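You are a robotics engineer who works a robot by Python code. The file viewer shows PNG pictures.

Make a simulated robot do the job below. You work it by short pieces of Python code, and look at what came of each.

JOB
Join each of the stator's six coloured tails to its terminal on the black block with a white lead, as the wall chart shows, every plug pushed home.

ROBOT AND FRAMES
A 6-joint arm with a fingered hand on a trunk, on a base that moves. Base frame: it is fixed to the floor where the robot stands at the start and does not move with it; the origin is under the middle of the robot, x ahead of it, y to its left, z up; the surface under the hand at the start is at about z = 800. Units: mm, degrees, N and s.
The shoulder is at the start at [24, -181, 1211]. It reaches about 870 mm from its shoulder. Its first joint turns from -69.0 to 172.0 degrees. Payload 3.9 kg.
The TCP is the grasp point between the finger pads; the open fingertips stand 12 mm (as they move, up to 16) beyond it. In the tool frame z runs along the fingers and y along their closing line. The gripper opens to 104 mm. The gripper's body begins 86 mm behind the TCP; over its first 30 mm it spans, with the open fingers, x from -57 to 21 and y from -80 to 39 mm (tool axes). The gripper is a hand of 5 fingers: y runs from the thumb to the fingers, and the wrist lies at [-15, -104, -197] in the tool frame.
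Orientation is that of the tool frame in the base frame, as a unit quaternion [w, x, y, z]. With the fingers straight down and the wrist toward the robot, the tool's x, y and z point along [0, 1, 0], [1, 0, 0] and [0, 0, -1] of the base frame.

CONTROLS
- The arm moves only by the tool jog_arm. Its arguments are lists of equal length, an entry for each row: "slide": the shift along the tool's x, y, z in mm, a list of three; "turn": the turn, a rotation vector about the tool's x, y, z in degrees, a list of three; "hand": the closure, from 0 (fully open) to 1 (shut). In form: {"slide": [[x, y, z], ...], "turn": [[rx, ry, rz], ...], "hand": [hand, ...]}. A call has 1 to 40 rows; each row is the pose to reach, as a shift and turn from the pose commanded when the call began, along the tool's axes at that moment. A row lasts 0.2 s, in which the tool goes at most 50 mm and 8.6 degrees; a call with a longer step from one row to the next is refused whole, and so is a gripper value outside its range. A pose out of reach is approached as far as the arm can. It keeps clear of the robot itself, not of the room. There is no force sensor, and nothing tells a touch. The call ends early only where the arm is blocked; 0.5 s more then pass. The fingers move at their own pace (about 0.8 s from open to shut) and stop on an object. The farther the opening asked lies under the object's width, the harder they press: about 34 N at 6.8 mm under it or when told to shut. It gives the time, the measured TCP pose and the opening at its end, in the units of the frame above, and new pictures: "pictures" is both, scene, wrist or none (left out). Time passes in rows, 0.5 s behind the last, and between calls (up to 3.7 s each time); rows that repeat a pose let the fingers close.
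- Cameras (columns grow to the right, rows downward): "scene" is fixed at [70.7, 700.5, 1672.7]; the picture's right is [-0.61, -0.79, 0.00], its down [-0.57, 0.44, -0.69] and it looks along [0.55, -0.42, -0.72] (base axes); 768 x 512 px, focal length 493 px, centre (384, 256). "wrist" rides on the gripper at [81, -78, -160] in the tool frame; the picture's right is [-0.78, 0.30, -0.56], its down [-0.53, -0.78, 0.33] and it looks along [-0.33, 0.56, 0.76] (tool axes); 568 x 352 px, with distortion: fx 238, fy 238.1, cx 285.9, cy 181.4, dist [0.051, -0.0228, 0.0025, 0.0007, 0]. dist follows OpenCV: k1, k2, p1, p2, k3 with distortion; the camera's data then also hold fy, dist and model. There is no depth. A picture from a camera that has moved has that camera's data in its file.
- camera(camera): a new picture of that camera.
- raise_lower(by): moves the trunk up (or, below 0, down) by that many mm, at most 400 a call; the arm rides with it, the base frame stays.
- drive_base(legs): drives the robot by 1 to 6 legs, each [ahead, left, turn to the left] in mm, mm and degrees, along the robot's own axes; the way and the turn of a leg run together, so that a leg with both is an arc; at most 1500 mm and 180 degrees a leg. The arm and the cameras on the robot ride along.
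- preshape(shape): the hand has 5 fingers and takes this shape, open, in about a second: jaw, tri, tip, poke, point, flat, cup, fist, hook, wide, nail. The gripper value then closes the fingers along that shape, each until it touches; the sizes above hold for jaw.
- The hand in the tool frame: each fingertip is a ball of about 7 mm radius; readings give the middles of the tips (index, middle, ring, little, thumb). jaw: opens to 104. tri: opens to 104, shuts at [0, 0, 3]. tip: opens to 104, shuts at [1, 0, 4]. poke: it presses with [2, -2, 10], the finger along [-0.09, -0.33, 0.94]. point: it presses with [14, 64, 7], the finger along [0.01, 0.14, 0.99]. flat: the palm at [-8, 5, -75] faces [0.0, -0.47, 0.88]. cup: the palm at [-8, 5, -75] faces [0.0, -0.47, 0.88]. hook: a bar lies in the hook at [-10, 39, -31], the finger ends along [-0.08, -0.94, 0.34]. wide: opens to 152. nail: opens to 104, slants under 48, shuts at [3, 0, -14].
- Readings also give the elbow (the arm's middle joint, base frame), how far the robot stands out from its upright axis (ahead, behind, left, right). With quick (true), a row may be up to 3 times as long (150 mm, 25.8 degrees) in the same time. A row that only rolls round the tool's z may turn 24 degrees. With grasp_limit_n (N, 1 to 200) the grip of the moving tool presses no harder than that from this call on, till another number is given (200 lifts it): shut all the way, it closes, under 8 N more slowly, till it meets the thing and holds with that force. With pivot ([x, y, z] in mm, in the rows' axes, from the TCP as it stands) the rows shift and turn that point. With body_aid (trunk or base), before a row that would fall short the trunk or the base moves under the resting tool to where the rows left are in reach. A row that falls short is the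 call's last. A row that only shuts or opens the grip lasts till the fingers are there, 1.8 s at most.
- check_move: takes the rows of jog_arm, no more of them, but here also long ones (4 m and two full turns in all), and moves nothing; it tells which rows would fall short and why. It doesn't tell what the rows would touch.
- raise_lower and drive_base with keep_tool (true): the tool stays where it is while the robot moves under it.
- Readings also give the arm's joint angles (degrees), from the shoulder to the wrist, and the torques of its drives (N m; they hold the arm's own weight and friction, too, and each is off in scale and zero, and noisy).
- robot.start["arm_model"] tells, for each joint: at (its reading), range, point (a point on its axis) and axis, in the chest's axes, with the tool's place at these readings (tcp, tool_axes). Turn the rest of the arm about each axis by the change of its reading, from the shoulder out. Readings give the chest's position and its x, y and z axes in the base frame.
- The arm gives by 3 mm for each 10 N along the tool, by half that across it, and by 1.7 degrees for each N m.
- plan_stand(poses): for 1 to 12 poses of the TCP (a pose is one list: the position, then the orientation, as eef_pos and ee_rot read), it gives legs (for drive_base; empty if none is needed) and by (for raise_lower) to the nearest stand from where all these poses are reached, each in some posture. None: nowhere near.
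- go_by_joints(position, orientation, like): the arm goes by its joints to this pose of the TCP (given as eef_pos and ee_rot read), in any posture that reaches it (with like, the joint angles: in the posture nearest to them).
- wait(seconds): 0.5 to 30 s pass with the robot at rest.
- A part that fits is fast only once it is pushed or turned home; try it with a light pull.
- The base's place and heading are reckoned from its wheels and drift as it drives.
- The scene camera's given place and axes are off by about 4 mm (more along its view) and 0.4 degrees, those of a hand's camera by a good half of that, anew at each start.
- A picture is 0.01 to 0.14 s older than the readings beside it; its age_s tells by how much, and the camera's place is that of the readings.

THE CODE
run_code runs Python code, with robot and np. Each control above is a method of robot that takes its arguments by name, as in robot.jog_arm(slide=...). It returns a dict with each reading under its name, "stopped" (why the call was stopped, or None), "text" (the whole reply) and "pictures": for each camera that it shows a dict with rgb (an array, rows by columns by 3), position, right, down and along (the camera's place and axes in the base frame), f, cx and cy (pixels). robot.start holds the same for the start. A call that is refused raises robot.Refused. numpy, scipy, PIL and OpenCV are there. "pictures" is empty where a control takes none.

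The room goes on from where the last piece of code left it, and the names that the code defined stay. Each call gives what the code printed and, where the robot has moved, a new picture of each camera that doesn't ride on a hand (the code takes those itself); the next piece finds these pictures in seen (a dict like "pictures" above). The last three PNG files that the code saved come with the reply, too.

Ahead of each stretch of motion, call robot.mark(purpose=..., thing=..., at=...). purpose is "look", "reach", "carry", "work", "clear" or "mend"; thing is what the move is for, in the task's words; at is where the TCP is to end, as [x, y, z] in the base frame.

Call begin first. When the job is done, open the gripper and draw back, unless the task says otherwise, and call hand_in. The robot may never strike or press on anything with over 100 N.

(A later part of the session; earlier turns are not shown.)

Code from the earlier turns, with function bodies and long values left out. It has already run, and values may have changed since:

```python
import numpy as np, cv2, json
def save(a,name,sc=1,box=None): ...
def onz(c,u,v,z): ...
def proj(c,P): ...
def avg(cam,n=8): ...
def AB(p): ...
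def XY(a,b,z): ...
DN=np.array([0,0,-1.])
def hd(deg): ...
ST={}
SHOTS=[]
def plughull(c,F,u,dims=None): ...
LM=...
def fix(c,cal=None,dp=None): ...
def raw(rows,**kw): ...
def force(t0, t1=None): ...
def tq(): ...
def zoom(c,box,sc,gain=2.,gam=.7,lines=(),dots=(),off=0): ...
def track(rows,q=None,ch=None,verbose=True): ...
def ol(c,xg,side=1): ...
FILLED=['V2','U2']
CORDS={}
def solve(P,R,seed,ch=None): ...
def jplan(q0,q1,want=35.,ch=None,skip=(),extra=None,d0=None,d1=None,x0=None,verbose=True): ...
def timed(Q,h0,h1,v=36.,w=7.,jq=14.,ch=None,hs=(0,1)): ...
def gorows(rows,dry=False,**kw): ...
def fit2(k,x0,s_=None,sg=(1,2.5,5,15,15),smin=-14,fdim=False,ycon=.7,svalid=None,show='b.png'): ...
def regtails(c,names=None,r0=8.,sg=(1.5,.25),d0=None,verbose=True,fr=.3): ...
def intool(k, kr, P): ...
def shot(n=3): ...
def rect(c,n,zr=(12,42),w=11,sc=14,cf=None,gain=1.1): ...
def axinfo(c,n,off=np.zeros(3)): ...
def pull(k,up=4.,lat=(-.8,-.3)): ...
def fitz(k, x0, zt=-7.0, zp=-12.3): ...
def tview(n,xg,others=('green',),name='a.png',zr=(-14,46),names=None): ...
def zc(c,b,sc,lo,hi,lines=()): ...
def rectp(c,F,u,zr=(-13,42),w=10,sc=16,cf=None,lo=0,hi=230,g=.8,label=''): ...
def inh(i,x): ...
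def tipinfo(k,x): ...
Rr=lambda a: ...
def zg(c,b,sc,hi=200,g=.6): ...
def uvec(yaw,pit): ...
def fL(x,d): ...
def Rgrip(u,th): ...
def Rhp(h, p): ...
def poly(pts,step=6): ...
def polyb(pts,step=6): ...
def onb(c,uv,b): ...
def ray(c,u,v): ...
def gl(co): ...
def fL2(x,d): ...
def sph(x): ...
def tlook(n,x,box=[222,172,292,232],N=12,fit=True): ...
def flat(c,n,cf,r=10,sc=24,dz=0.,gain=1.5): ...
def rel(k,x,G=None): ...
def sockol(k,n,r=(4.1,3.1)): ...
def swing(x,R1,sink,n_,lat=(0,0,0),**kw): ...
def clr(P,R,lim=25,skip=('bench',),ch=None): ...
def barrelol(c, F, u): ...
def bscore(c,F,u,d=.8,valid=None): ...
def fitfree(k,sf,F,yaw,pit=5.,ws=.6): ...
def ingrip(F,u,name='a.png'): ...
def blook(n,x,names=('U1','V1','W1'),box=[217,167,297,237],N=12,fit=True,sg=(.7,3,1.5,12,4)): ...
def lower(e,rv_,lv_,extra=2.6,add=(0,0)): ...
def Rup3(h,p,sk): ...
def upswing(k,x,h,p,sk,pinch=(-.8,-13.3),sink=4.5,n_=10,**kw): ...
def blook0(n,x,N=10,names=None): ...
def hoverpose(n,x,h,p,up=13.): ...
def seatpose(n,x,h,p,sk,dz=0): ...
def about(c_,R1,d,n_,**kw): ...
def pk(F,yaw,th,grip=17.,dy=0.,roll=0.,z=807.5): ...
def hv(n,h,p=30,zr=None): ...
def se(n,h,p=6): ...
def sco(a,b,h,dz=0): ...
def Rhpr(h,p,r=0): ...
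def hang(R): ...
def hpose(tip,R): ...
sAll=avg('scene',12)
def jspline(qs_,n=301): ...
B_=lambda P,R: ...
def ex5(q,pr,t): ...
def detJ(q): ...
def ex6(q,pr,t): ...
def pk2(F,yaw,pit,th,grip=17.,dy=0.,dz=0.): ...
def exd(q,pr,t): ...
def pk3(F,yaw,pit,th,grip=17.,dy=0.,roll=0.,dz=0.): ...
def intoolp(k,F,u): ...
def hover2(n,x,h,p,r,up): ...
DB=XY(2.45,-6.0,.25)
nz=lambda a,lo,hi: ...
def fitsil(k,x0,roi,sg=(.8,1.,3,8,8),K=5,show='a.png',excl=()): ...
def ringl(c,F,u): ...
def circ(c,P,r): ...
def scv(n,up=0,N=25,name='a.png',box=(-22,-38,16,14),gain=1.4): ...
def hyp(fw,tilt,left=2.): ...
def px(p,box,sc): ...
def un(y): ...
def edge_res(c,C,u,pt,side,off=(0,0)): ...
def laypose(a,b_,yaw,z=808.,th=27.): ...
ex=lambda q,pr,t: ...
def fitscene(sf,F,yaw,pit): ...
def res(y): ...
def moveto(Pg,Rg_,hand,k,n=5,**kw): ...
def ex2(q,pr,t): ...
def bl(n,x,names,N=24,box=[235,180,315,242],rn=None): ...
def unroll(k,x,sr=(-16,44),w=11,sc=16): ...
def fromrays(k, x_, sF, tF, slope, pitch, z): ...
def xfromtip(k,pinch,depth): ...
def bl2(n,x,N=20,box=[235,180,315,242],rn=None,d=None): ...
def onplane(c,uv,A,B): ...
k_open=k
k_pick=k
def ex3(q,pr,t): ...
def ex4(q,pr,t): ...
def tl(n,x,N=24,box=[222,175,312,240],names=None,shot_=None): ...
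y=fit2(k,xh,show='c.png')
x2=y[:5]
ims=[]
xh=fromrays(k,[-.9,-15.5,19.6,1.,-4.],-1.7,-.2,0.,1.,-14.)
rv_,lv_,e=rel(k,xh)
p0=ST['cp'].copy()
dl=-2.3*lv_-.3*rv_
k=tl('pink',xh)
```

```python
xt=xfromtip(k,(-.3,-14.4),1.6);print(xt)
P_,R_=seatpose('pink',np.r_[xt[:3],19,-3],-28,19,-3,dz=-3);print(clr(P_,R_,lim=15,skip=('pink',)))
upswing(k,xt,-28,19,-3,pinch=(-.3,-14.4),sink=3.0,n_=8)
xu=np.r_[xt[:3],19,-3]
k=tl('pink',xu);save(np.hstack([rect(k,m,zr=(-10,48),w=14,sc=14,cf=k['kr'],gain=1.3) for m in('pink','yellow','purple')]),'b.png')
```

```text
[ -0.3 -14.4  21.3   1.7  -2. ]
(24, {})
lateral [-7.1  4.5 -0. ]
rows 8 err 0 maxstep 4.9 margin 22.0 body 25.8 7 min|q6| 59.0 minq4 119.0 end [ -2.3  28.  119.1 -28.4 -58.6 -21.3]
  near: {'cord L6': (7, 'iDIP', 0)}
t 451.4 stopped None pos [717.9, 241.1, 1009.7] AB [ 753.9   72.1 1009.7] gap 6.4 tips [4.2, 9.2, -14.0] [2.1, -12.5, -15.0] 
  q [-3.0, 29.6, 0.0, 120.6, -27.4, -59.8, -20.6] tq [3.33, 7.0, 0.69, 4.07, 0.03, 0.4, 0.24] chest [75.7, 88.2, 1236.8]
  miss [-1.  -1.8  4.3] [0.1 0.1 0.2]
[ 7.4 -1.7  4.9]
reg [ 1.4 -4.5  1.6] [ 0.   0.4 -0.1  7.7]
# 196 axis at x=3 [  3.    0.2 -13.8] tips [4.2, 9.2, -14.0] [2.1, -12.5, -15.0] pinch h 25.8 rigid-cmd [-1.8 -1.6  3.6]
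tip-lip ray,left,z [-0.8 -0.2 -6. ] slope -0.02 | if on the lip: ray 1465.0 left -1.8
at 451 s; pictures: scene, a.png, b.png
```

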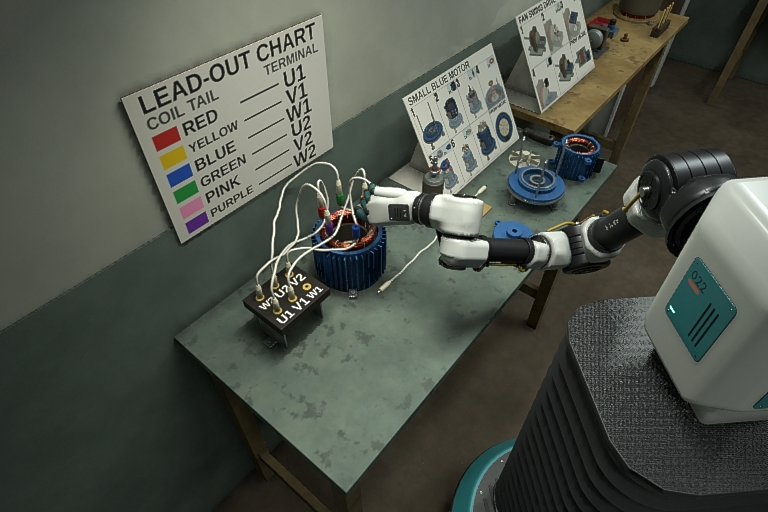

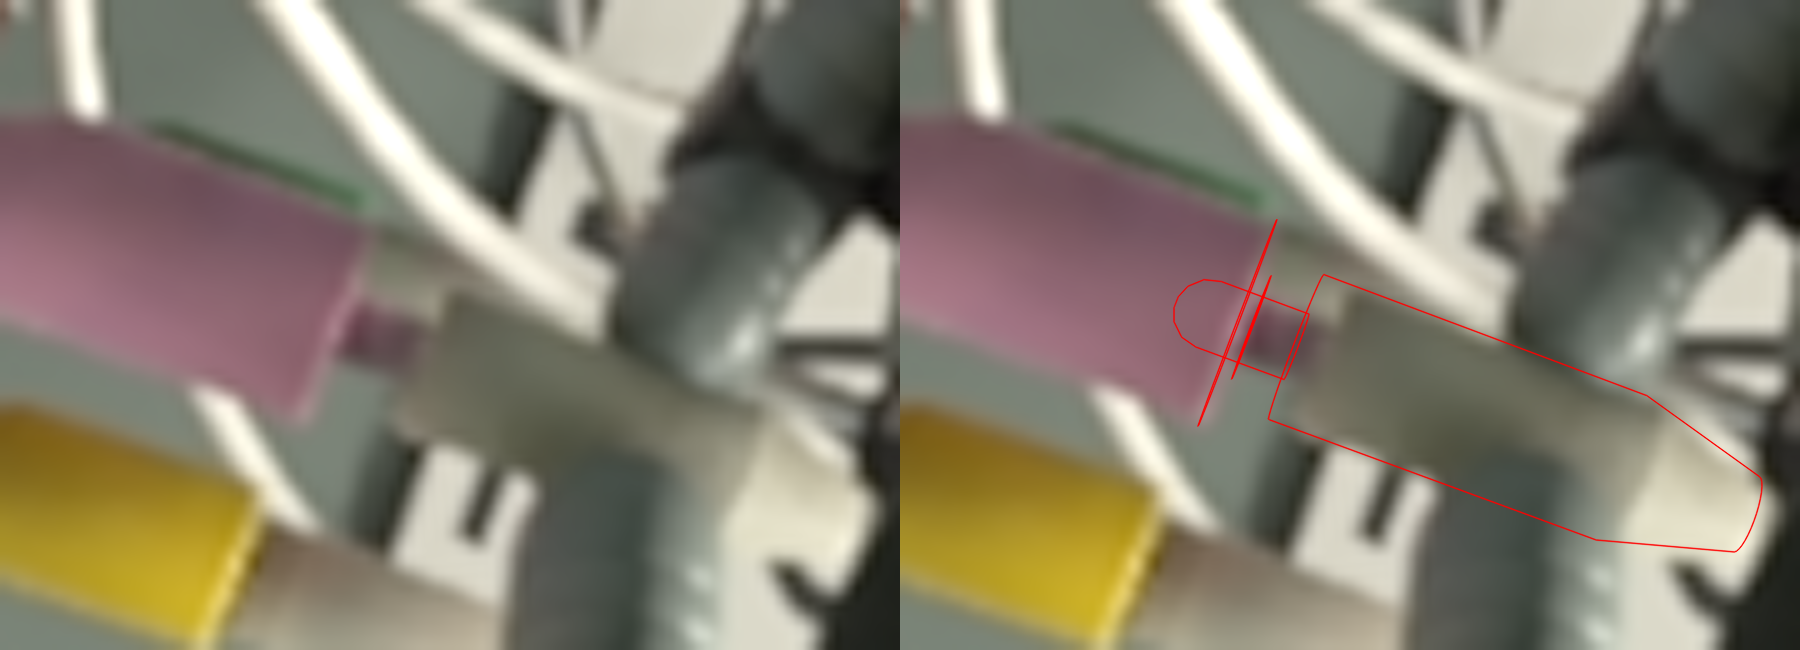

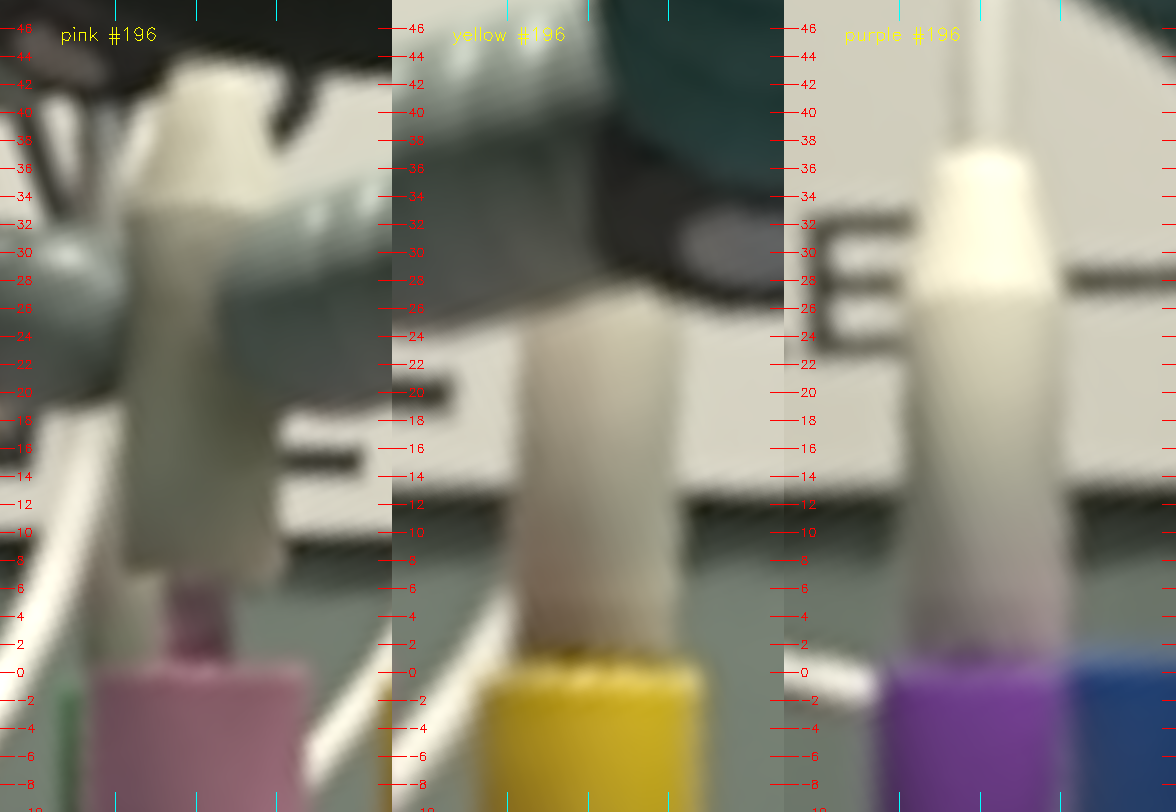

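```python
rv_,lv_,e=rel(k,xu);ST['t0']=tq();p0=ST['cp'].copy();d_=.3*rv_+.3*lv_+[0,0,-12.]
raw([(p0+d_*[1,1,0]*a+[0,0,d_[2]*s],None,1.) for a,s in[(.6,.1),(1,.33),(1,.56),(1,.76),(1,.9),(1,1)]],grasp_limit_n=25);print(force(ST['t0']))
k=tl('pink',xu);save(np.hstack([rect(k,m,zr=(-10,48),w=14,sc=14,cf=k['kr'],gain=1.3) for m in('pink','purple')]),'b.png')
```

```text
tip-lip ray,left,z [-0.8 -0.2 -6. ] slope -0.02 | if on the lip: ray 1465.0 left -1.8
t 452.6 stopped None pos [716.9, 241.3, 1001.1] AB [ 752.9   72.5 1001.1] gap 6.3 tips [4.2, 9.2, -14.0] [2.2, -11.7, -16.3] 
  q [-3.5, 28.9, 0.0, 119.3, -28.6, -58.0, -19.8] tq [1.58, 5.67, 0.85, 1.99, 1.32, -0.15, 0.27] chest [73.7, 86.9, 1236.7]
  miss [-2.3 -1.9  7.7] [ 0.1 -0.2  0.2]
[-1.7 -0.6  5.8]
reg [ 2.1 -4.2  1.4] [ 0.   0.2 -0.1  7.7]
# 197 axis at x=3 [  3.   -0.5 -13.7] tips [4.2, 9.2, -14.0] [2.2, -11.7, -16.3] pinch h 18.1 rigid-cmd [-2.5 -1.6  7.6]
tip-lip ray,left,z [ -0.4   0.5 -13.6] slope -0.07 | if on the lip: ray 1675.8 left 5.1
at 453 s; pictures: scene, a.png, b.png
```

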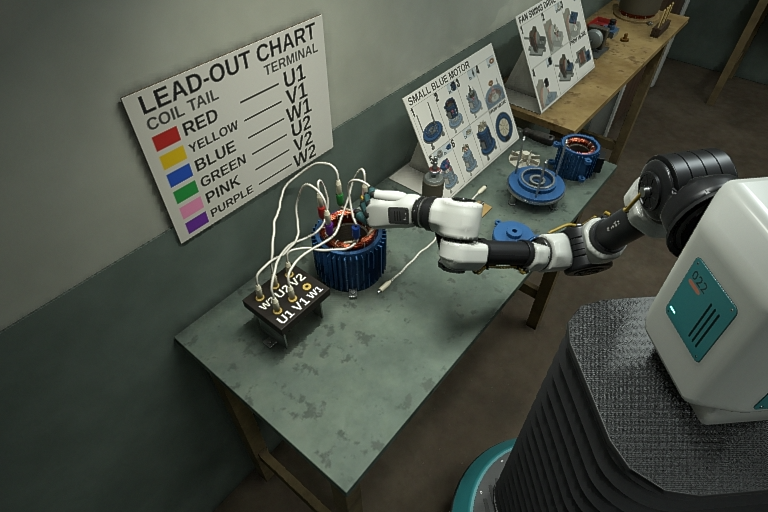

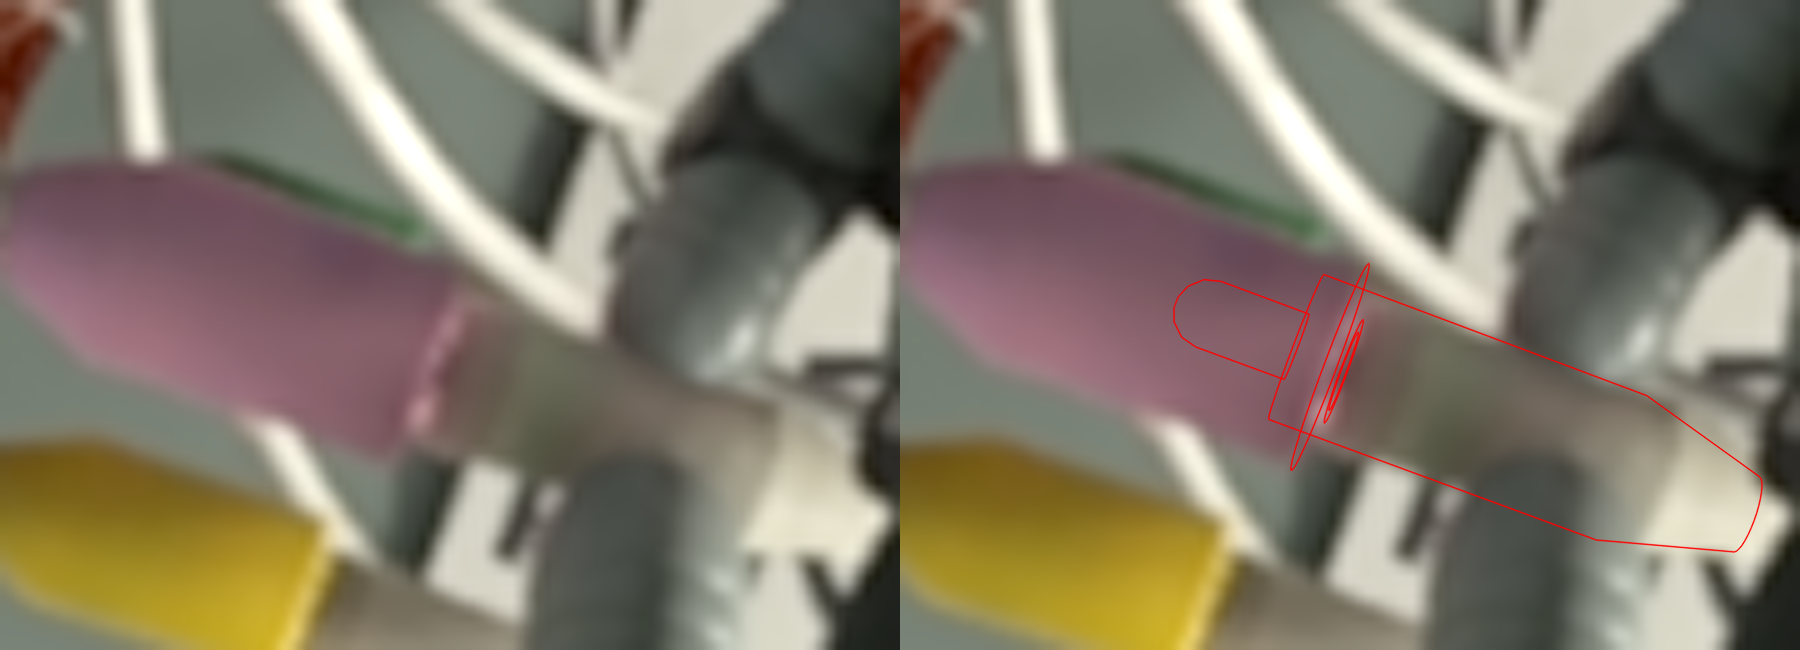

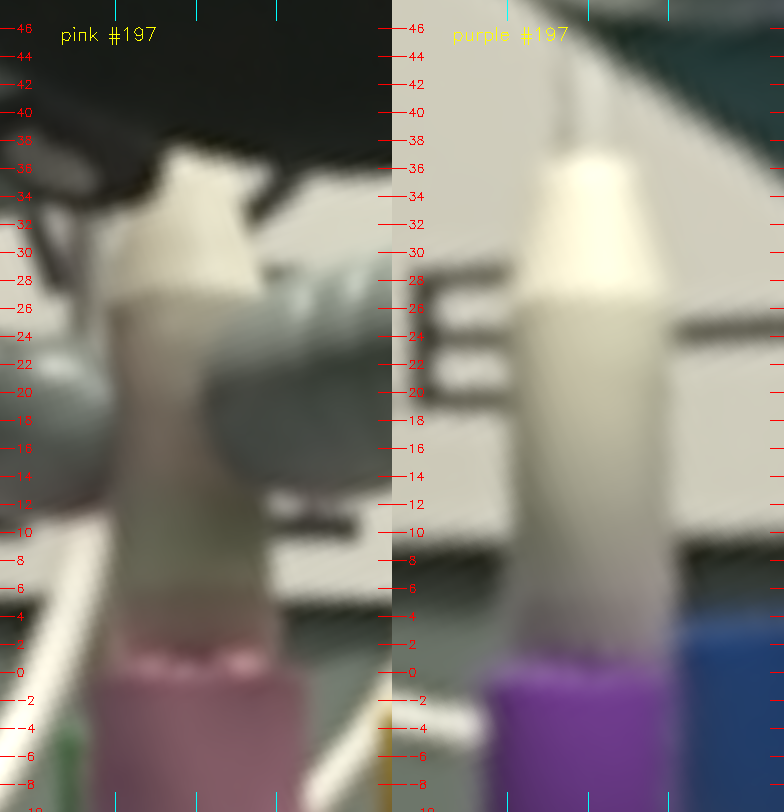

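```python
pull(k,4.8,lat=(1.8,1.3))
k=tl('pink',xu);save(np.hstack([rect(k,m,zr=(-10,48),w=14,sc=14,cf=k['kr'],gain=1.3) for m in('pink','purple')]),'b.png')
```

```text
t 453.7 stopped None pos [718.2, 240.6, 1004.2] AB [ 754.    71.6 1004.2] gap 5.8 tips [4.8, 7.3, -14.8] [4.1, -12.8, -14.1] 
  q [-3.5, 29.2, 0.0, 120.3, -28.4, -59.1, -20.2] tq [8.17, 10.1, 0.7, 9.06, -2.5, 1.83, -0.13] chest [76.6, 88.7, 1237.6]
  miss [-0.3 -2.2 -1.5] [-0.1 -0.1  0. ]
F [  2.3  -0.1 -12.8]
reg [ 2.  -5.   1.4] [ 0.1  0.3 -0.1  7.7]
# 198 axis at x=3 [  3.    0.6 -14.5] tips [4.8, 7.3, -14.8] [4.1, -12.8, -14.1] pinch h 21.5 rigid-cmd [-1.6 -1.8 -1.4]
tip-lip ray,left,z [ -0.3  -0.9 -10.5] slope -0.05 | if on the lip: ray 1575.6 left -9.0
at 454 s; pictures: scene, a.png, b.png
```

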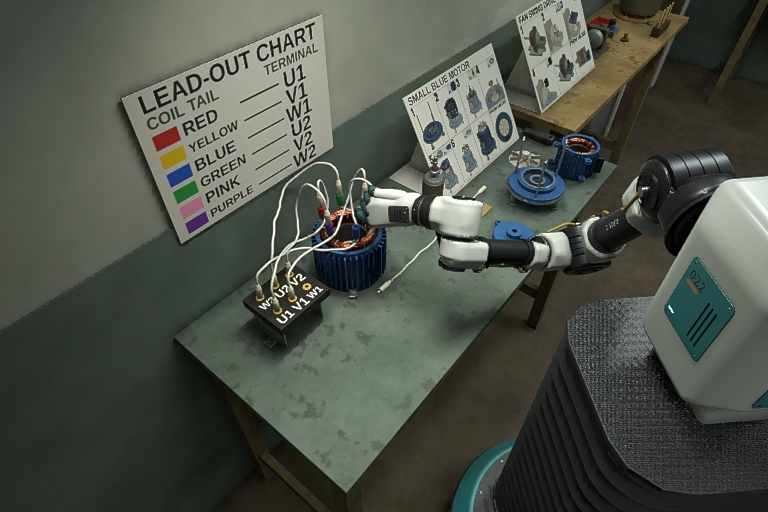

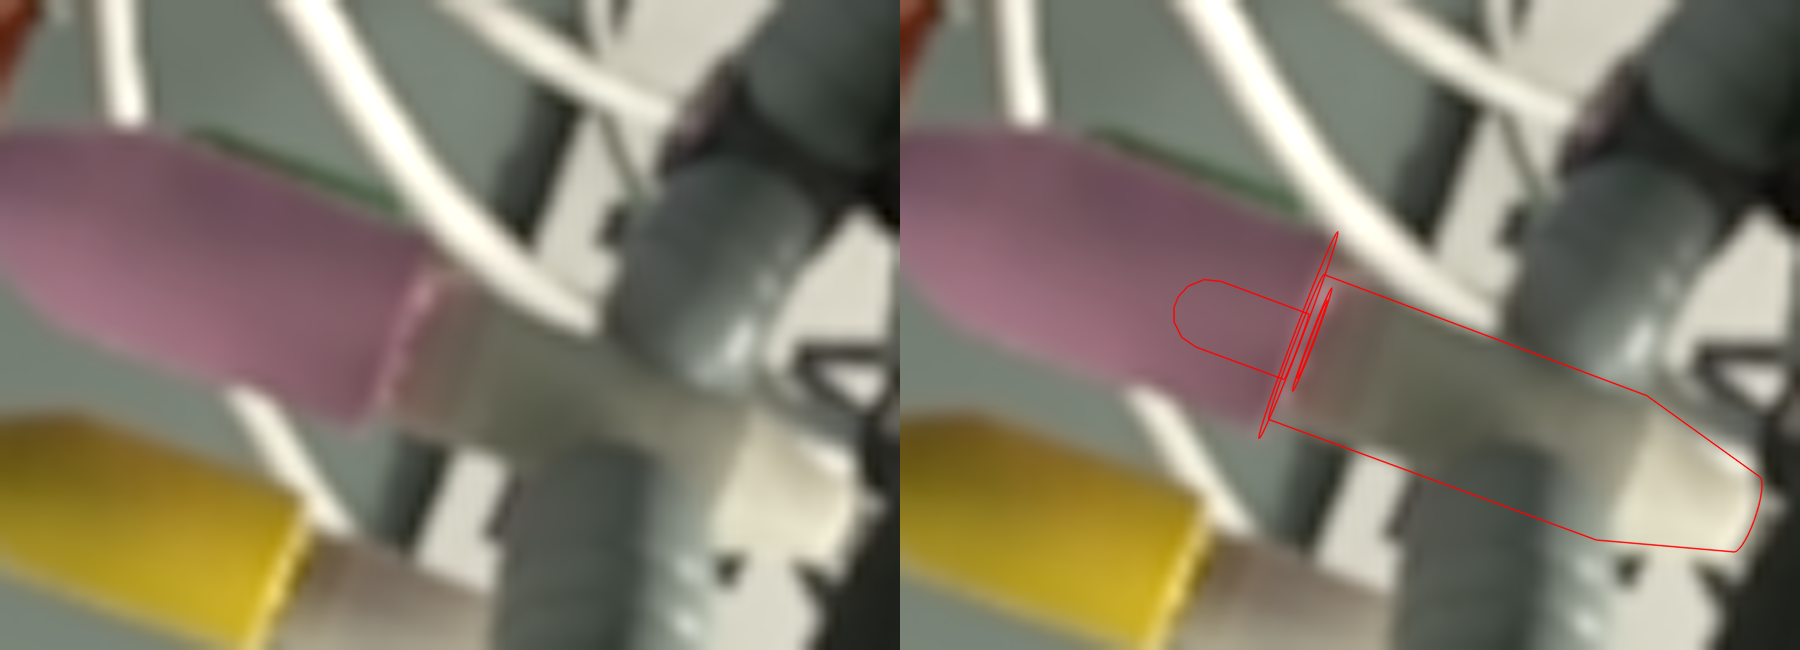

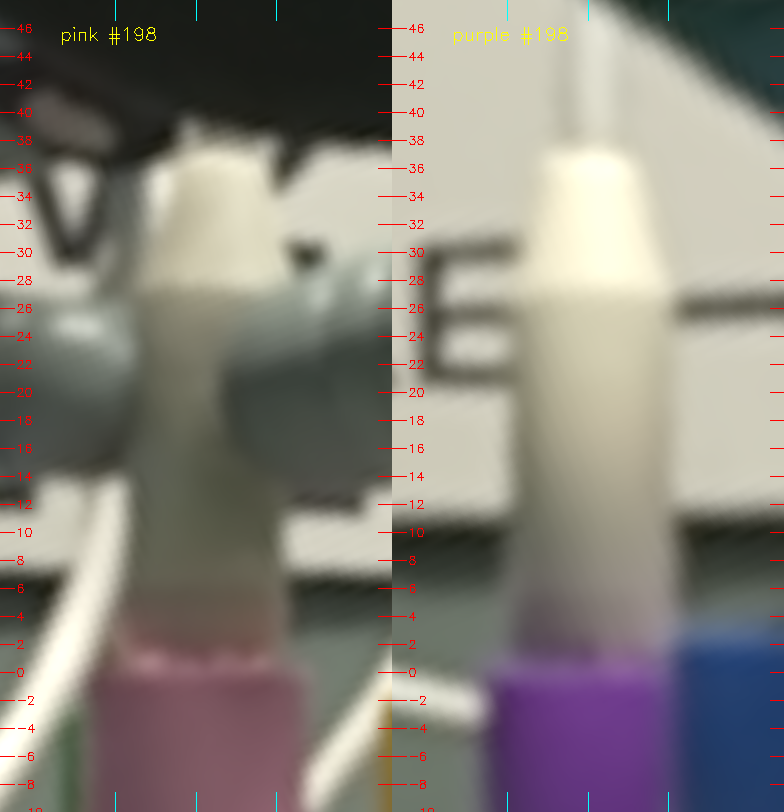

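```python
FILLED.append('pink')
sc_=avg('scene',24);sf=fix(sc_)
F5,u5,y5,p5=fitscene(sf,XY(690.6,112,808),90,0)
b=[365,175,500,305];save(zoom(sc_,b,9,gain=1.1,lines=[plughull(sf,F5,u5)]),'a.png')
for a,b_ in((620,20),(620,70),(650,40),(590,50)):
    o=[]
    for yaw in(10,30,50,70,90,110):
        P,R=pk(XY(a,b_,808)+17*hd(yaw),yaw,8,17,0,0,806);c=clr(P,R,lim=12,skip=('bench',));o.append((yaw,c[0],c[1]))
    print(a,b_,o)
for b_ in(20,5,-10):
  for th in(0,12):
    P,R=pk(XY(696,b_,808)+17*hd(90),90,th,17,0,0,806);print('cord',b_,th,clr(P,R,lim=25,skip=('bench',)))
```

```text
[689.9 116.2 808.2  90.7  -0.7] 91.5
620 20 [(10, 0, {}), (30, 10, {}), (50, 22, {}), (70, 23, {}), (90, 22, {}), (110, 23, {})]
620 70 [(10, 0, {}), (30, 9, {}), (50, 10, {}), (70, 18, {}), (90, 24, {}), (110, 23, {})]
650 40 [(10, 1, {}), (30, 11, {}), (50, 22, {}), (70, 29, {}), (90, 27, {}), (110, 27, {})]
590 50 [(10, 0, {}), (30, 5, {}), (50, 7, {}), (70, 18, {}), (90, 19, {}), (110, 19, {})]
cord 20 0 (34, {'stator': (2, 'iPIP')})
cord 20 12 (34, {'stator': (7, 'iPIP')})
cord 5 0 (34, {'stator': (15, 'iPIP')})
cord 5 12 (34, {'stator': (20, 'iPIP')})
cord -10 0 (33, {})
cord -10 12 (32, {})
at 454 s; pictures: a.png
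```

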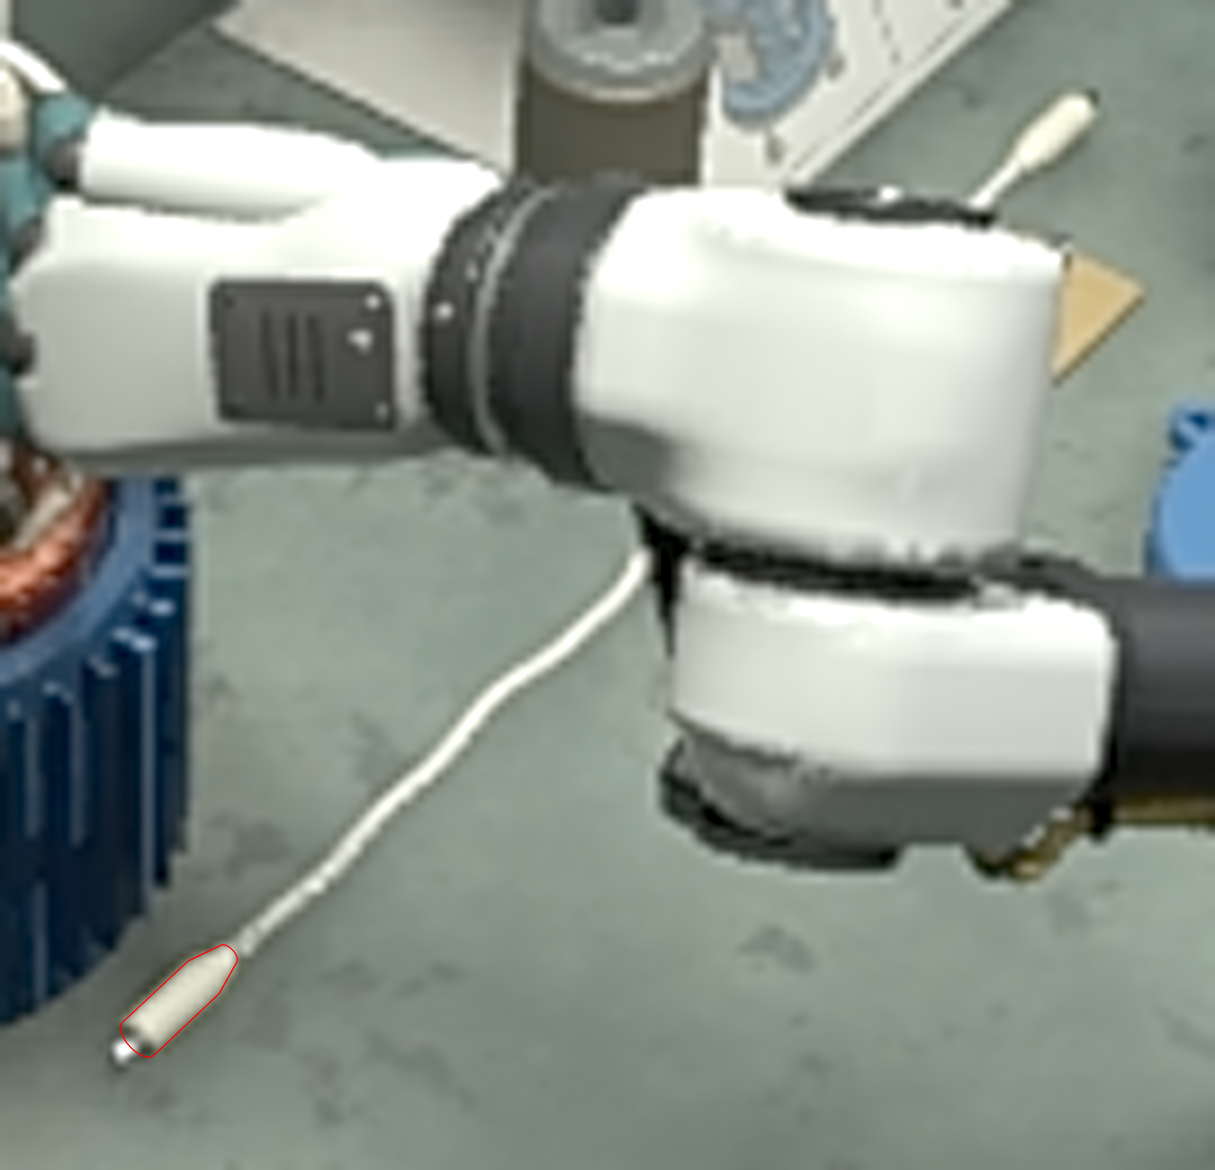

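```python
cands=[]
for c in SHOTS:
    cf=fix(c);P=XY(662,-200,812);d_=P-cf['position']
    if d_@cf['along']>50:
        uv=proj(cf,P)[0]
        if 30<uv[0]<540 and 30<uv[1]<320:cands.append((round(np.linalg.norm(d_)),c['id'],uv.round().tolist()))
print(sorted(cands)[:12])
ims=[]
for _,i,uv in sorted(cands)[:3]:
    ims.append(zoom(SHOTS[i],[0,0,568,352],2,gain=1.2))
save(np.vstack(ims),'a.png');save(zoom(sAll,[410,160,510,260],12,gain=1.1),'b.png')
```

```text
[(241, 77, [191.0, 233.0]), (635, 9, [158.0, 115.0])]
at 454 s; pictures: a.png, b.png
```

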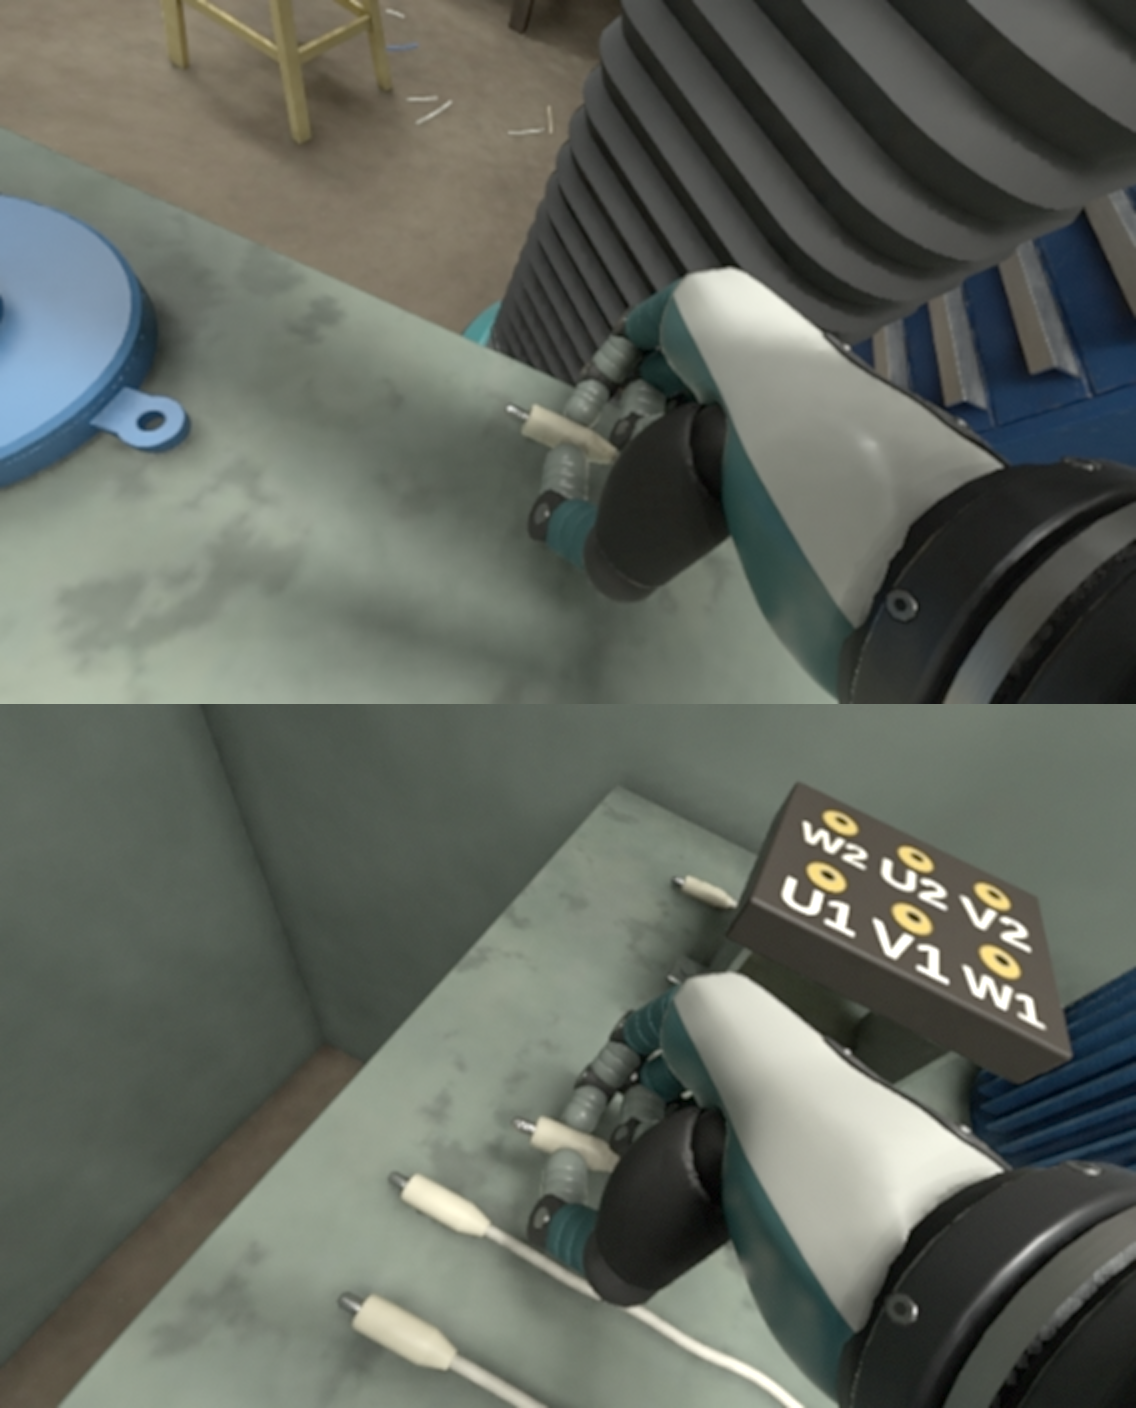

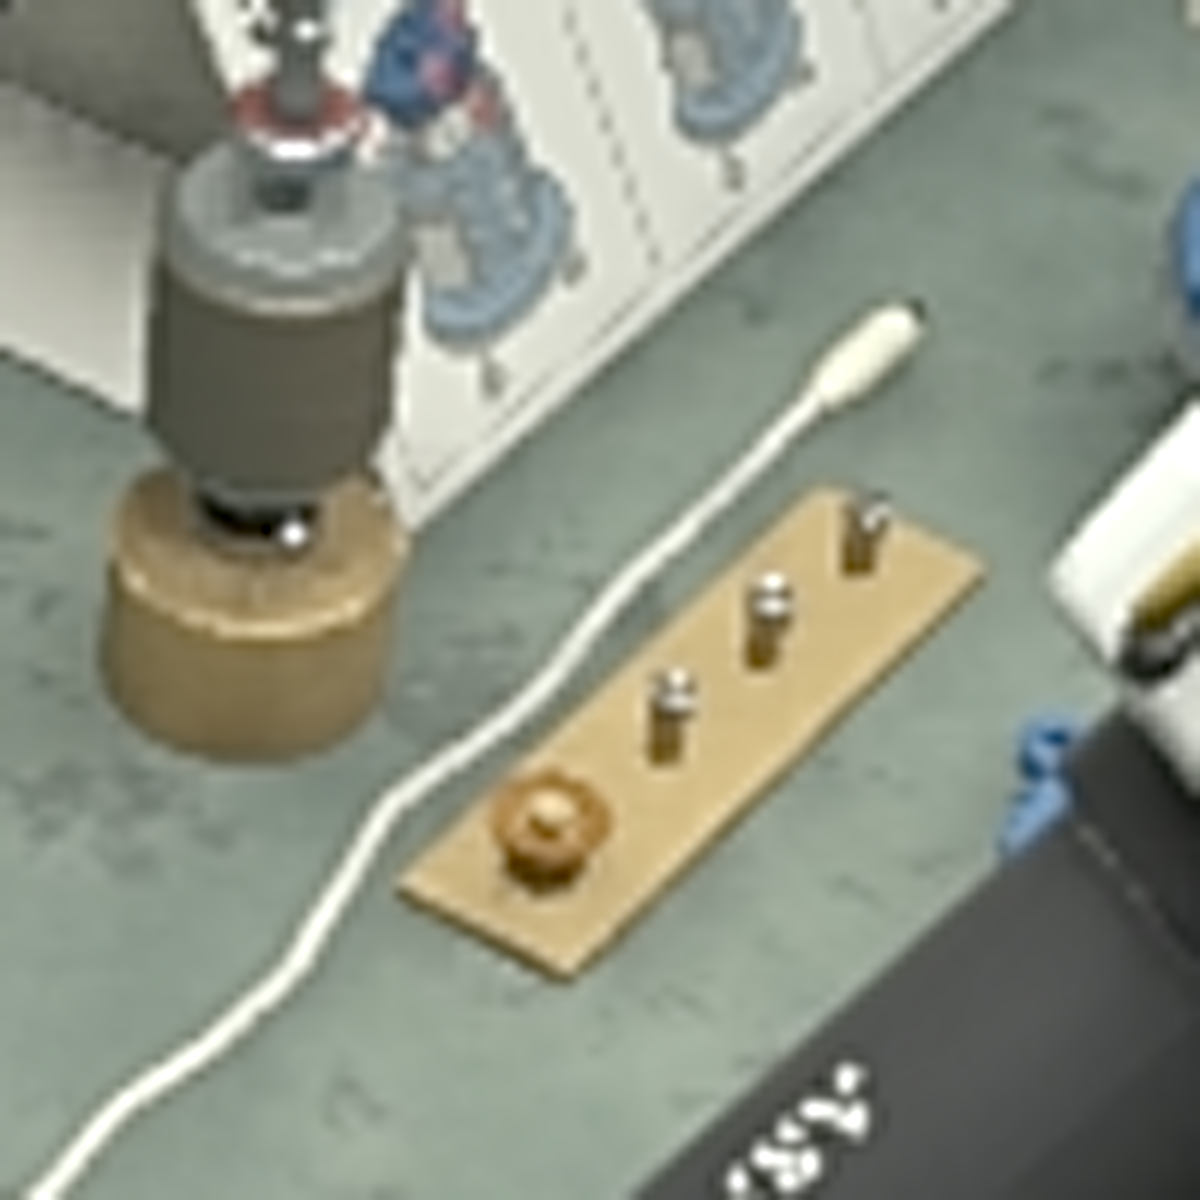

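```python
for a in(660,690):
  for b_ in(-60,-30,0,30):
    o=[]
    for yaw in(-105,-115):
      for th in(-10,0):
        P,R=pk(XY(a,b_,808)+17*hd(yaw),yaw,th,17,0,0,806);c=clr(P,R,lim=12,skip=('bench',));o.append((yaw,th,c[0],c[1]))
    print(a,b_,o)
def tract(path,P0,L):
    P=np.array(P0,float)
    for g in polyb([np.r_[p,0] for p in path],1)[:,:2]:
        d_=g-P;n=np.linalg.norm(d_)
        if n>L:P=g-d_/n*L
    return P.round(),np.degrees(np.arctan2(-d_[1],-d_[0])).round()
for path in([(697,10),(660,2),(625,-20),(603,-48)],[(697,10),(650,8),(610,-10),(590,-50)],[(697,10),(640,15),(595,0),(575,-50)]):print(tract(path,(690,98),88))
cp5=[AB(onz(sf,*(px(p,b,9)-[.5,0]),804.5)) for p in[(240,950),(310,888),(380,818),(440,760),(495,695),(570,640),(625,590),(645,560)]];print(np.round(cp5).tolist())
```

```text
660 -60 [(-105, -10, 12, {'rotor': (-9, 'cam')}), (-105, 0, 1, {'rotor': (-1, 'cam')}), (-115, -10, 21, {'rotor': (-12, 'wrist')}), (-115, 0, 8, {'rotor': (9, 'cam')})]
660 -30 [(-105, -10, 9, {'rotor': (-11, 'cam')}), (-105, 0, 0, {'rotor': (7, 'cam')}), (-115, -10, 19, {'rotor': (8, 'cam')}), (-115, 0, 6, {})]
660 0 [(-105, -10, 7, {'rotor': (3, 'cam')}), (-105, 0, -2, {'stator': (0, 'flange2'), 'yellow': (4, 'wrist'), 'pink': (1, 'W'), 'plug yellow': (6, 'wrist'), 'plug pink': (-12, 'W'), 'cord L6': (10, 'W')}), (-115, -10, 16, {}), (-115, 0, 4, {'stator': (12, 'flange2'), 'plug pink': (8, 'W')})]
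660 30 [(-105, -10, 5, {'stator': (-1, 'flange2'), 'yellow': (8, 'wrist'), 'pink': (9, 'W'), 'plug yellow': (11, 'wrist'), 'plug pink': (-4, 'W')}), (-105, 0, -4, {'stator': (-18, 'flange2'), 'yellow': (-21, 'wrist'), 'pink': (-12, 'W'), 'plug yellow': (-18, 'wrist'), 'plug pink': (-37, 'W'), 'cord L6': (-3, 'wrist')}), (-115, -10, 13, {'stator': (10, 'flange')}), (-115, 0, 2, {'stator': (-11, 'flange2'), 'yellow': (-5, 'wrist'), 'pink': (-2, 'W'), 'plug yellow': (-3, 'wrist'), 'plug pink': (-19, 'W'), 'cord L6': (10, 'wrist')})]
690 -60 [(-105, -10, 5, {'rotor': (-16, 'cam')}), (-105, 0, -2, {'rotor': (-28, 'cam')}), (-115, -10, 13, {'rotor': (-12, 'cam')}), (-115, 0, 2, {'rotor': (-13, 'cam')})]
690 -30 [(-105, -10, 4, {'rotor': (-20, 'cam')}), (-105, 0, -3, {'yellow': (-1, 'W'), 'plug yellow': (-11, 'W'), 'rotor': (-1, 'cam'), 'cord L6': (-7, 'W')}), (-115, -10, 11, {'rotor': (-15, 'cam')}), (-115, 0, 1, {'plug yellow': (7, 'W'), 'rotor': (0, 'cam'), 'cord L6': (11, 'W')})]
690 0 [(-105, -10, 2, {'stator': (9, 'flange'), 'yellow': (10, 'W'), 'plug yellow': (-1, 'W'), 'rotor': (-11, 'cam'), 'cord L6': (2, 'W')}), (-105, 0, -4, {'stator': (-9, 'flange'), 'yellow': (-12, 'W'), 'pink': (-2, 'W'), 'plug yellow': (-29, 'W'), 'plug pink': (-12, 'W'), 'cord L6': (-25, 'W')}), (-115, -10, 10, {'rotor': (-6, 'cam')}), (-115, 0, 0, {'stator': (-3, 'palm'), 'yellow': (-2, 'W'), 'plug yellow': (-16, 'W'), 'plug pink': (5, 'W'), 'cord L6': (-12, 'W')})]
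690 30 [(-105, -10, 1, {'stator': (-17, 'flange'), 'yellow': (-2, 'wrist'), 'pink': (4, 'W'), 'plug yellow': (-18, 'W'), 'plug pink': (-11, 'W'), 'cord L6': (-15, 'W')}), (-105, 0, -5, {'stator': (-34, 'flange'), 'yellow': (-32, 'wrist'), 'pink': (-13, 'W'), 'plug yellow': (-30, 'wrist'), 'plug pink': (-31, 'W'), 'cord L6': (-19, 'W')}), (-115, -10, 8, {'stator': (-9, 'flange'), 'yellow': (12, 'W'), 'plug yellow': (-2, 'W'), 'plug pink': (5, 'W'), 'cord L6': (2, 'W')}), (-115, 0, 0, {'stator': (-28, 'flange'), 'yellow': (-15, 'wrist'), 'pink': (-5, 'W'), 'plug yellow': (-26, 'W'), 'plug pink': (-21, 'W'), 'cord L6': (-23, 'W')})]
(array([653.,  25.]), np.float64(56.0))
(array([641.,  23.]), np.float64(55.0))
(array([627.,  22.]), np.float64(54.0))
[[692.0, 75.0, 804.0], [691.0, 47.0, 804.0], [692.0, 15.0, 804.0], [693.0, -12.0, 804.0], [696.0, -41.0, 804.0], [692.0, -71.0, 804.0], [692.0, -97.0, 804.0], [695.0, -110.0, 804.0]]
at 454 s; pictures: none, as the robot has not moved
```

```python
CORDS['V2']=polyb([(815,262,938),(808,250,972),(790,225,968),(765,180,950),(735,145,947),(728,120,948),(748,105,962),(775,100,1005),(780,92,1050),(765,80,1068),(745,74,1045),(743,74,1022)])
p0=ST['cp'].copy();R0=ST['cR'].copy();hb=-hd(-28)
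rel_rows=[(p0+[0,0,-2],R0,.92),(p0+[0,0,-2.2],R0,.85),(p0+[0,0,-2.2]+hb*2,R0,.82)]
Pg,Rg_=pk(XY(692,6,808)-DB+17*hd(90),90,8,17,0,0,805.5);Ph=Pg+[0,0,22]
q0=solve(rel_rows[-1][0],R0,ST['q']);qa=solve(p0+hb*50+[0,0,8],R0,q0);q1=B_(Ph,Rg_);print(q0,qa,q1)
Qb=jplan(qa,q1,want=35,extra=ex,d0=hb,d1=DN)
Qs=jspline([q0,(q0+qa)/2,qa]+[Qb[i] for i in(30,60,90,120,150,175,200)])
rows=rel_rows+timed(Qs,.82,.8,v=34,w=7.,jq=13)
Q=gorows(rows,dry=True);print([AB(p).round(0).tolist() for p,R,_ in rows[::2]])
```

```text
[ -2.7  27.9 119.5 -28.7 -58.7 -21.2] [ -1.   14.3 125.3 -33.8 -60.9 -33.3] [-26.2  55.9 114.8  12.5 -58.5  82. ]
via [  4.  -5.  14.  -2.  -1.   2.   6. -21.  14. -40. -62.  66.] cost 12.9
rows 26 err 0 maxstep 10.5 margin 13.0 body 13.3 5 min|q6| 59.0 minq4 115.0 end [-26.2  55.9 114.8  12.5 -58.5  82. ]
  near: {'pink': (13, 'ttip', 0), 'blue': (18, 'iDIP', 3), 'plug pink': (-1, 'ttip', 1), 'cord L6': (18, 'iDIP', 1), 'cord V2': (8, 'cDIP', 1), 'stator': (15, 'iPIP', 25), 'bench': (18, 'itip', 25)}
every row is in reach
fingertips at the last pose, as now bent (base frame): [[676.0, 169.0, 829.0], [671.0, 149.0, 872.0], [673.0, 131.0, 875.0], [675.0, 119.0, 878.0], [657.0, 164.0, 830.0]]
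[[755.0, 74.0, 1004.0], [753.0, 75.0, 1004.0], [730.0, 88.0, 1008.0], [704.0, 98.0, 1012.0], [698.0, 96.0, 1006.0], [690.0, 90.0, 995.0], [680.0, 80.0, 981.0], [673.0, 69.0, 966.0], [668.0, 55.0, 950.0], [666.0, 39.0, 930.0], [676.0, 16.0, 887.0], [688.0, 10.0, 837.0], [690.0, 11.0, 815.0]]
at 454 s; pictures: scene
```

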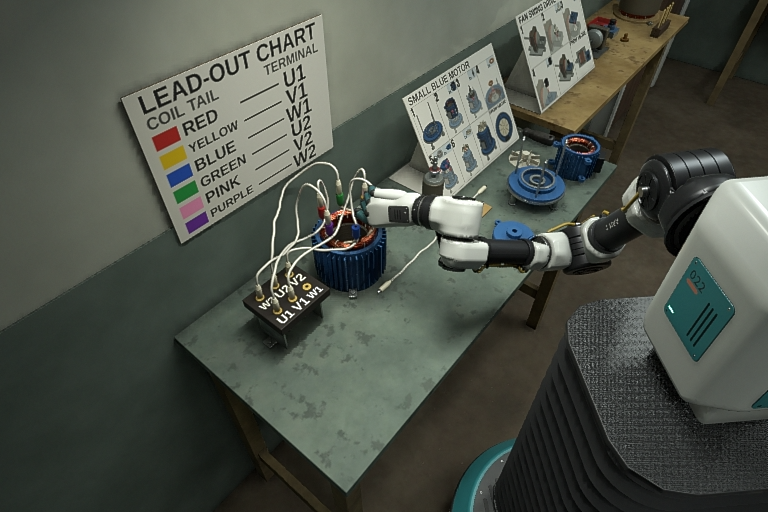

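```python
robot.mark(purpose='clear',thing='plug in the pink tail',at=rows[6][0].tolist())
Q,ok=track(rows);assert ok
robot.mark(purpose='reach',thing='cord of the last white lead, to draw it away from the stator',at=Pg.tolist())
gorows(rows)
k=shot(12);kf=fix(k)
L=proj(kf,np.array([XY(*p)-DB for p in cp5]))
save(np.hstack([zoom(k,[130,110,340,290],4,gain=1.1),zoom(k,[130,110,340,290],4,gain=1.1,lines=[L,plughull(kf,F5-DB,u5)])]),'a.png')
sc_=avg('scene',12);save(zoom(sc_,[235,140,505,360],5,gain=1.1,gam=.9),'b.png')
```

```text
rows 26 err 0 maxstep 10.5 margin 13.0 body 13.3 5 min|q6| 59.0 minq4 115.0 end [-26.2  55.9 114.8  12.5 -58.5  82. ]
rows 26 err 0 maxstep 10.5 margin 13.0 body 13.3 5 min|q6| 59.0 minq4 115.0 end [-26.2  55.9 114.8  12.5 -58.5  82. ]
  near: {'pink': (13, 'ttip', 0), 'blue': (18, 'iDIP', 3), 'plug pink': (-1, 'ttip', 1), 'cord L6': (18, 'iDIP', 1), 'cord V2': (8, 'cDIP', 1), 'stator': (15, 'iPIP', 25), 'bench': (18, 'itip', 25)}
t 459.6 stopped None pos [668.2, 163.8, 815.4] AB [687.9   8.1 815.4] gap 20.5 tips [2.4, 17.6, -12.6] [3.3, -18.2, -14.2] 
  q [-28.2, 58.4, 0.0, 115.8, 12.4, -58.0, 84.8] tq [2.13, 12.02, 0.42, 3.91, -1.02, 0.47, 0.04] chest [77.2, 87.1, 1237.5]
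  miss [-1.6 -3.3  2.1] [-0.2 -0.1  0.1]
at 460 s; pictures: scene, a.png, b.png
```

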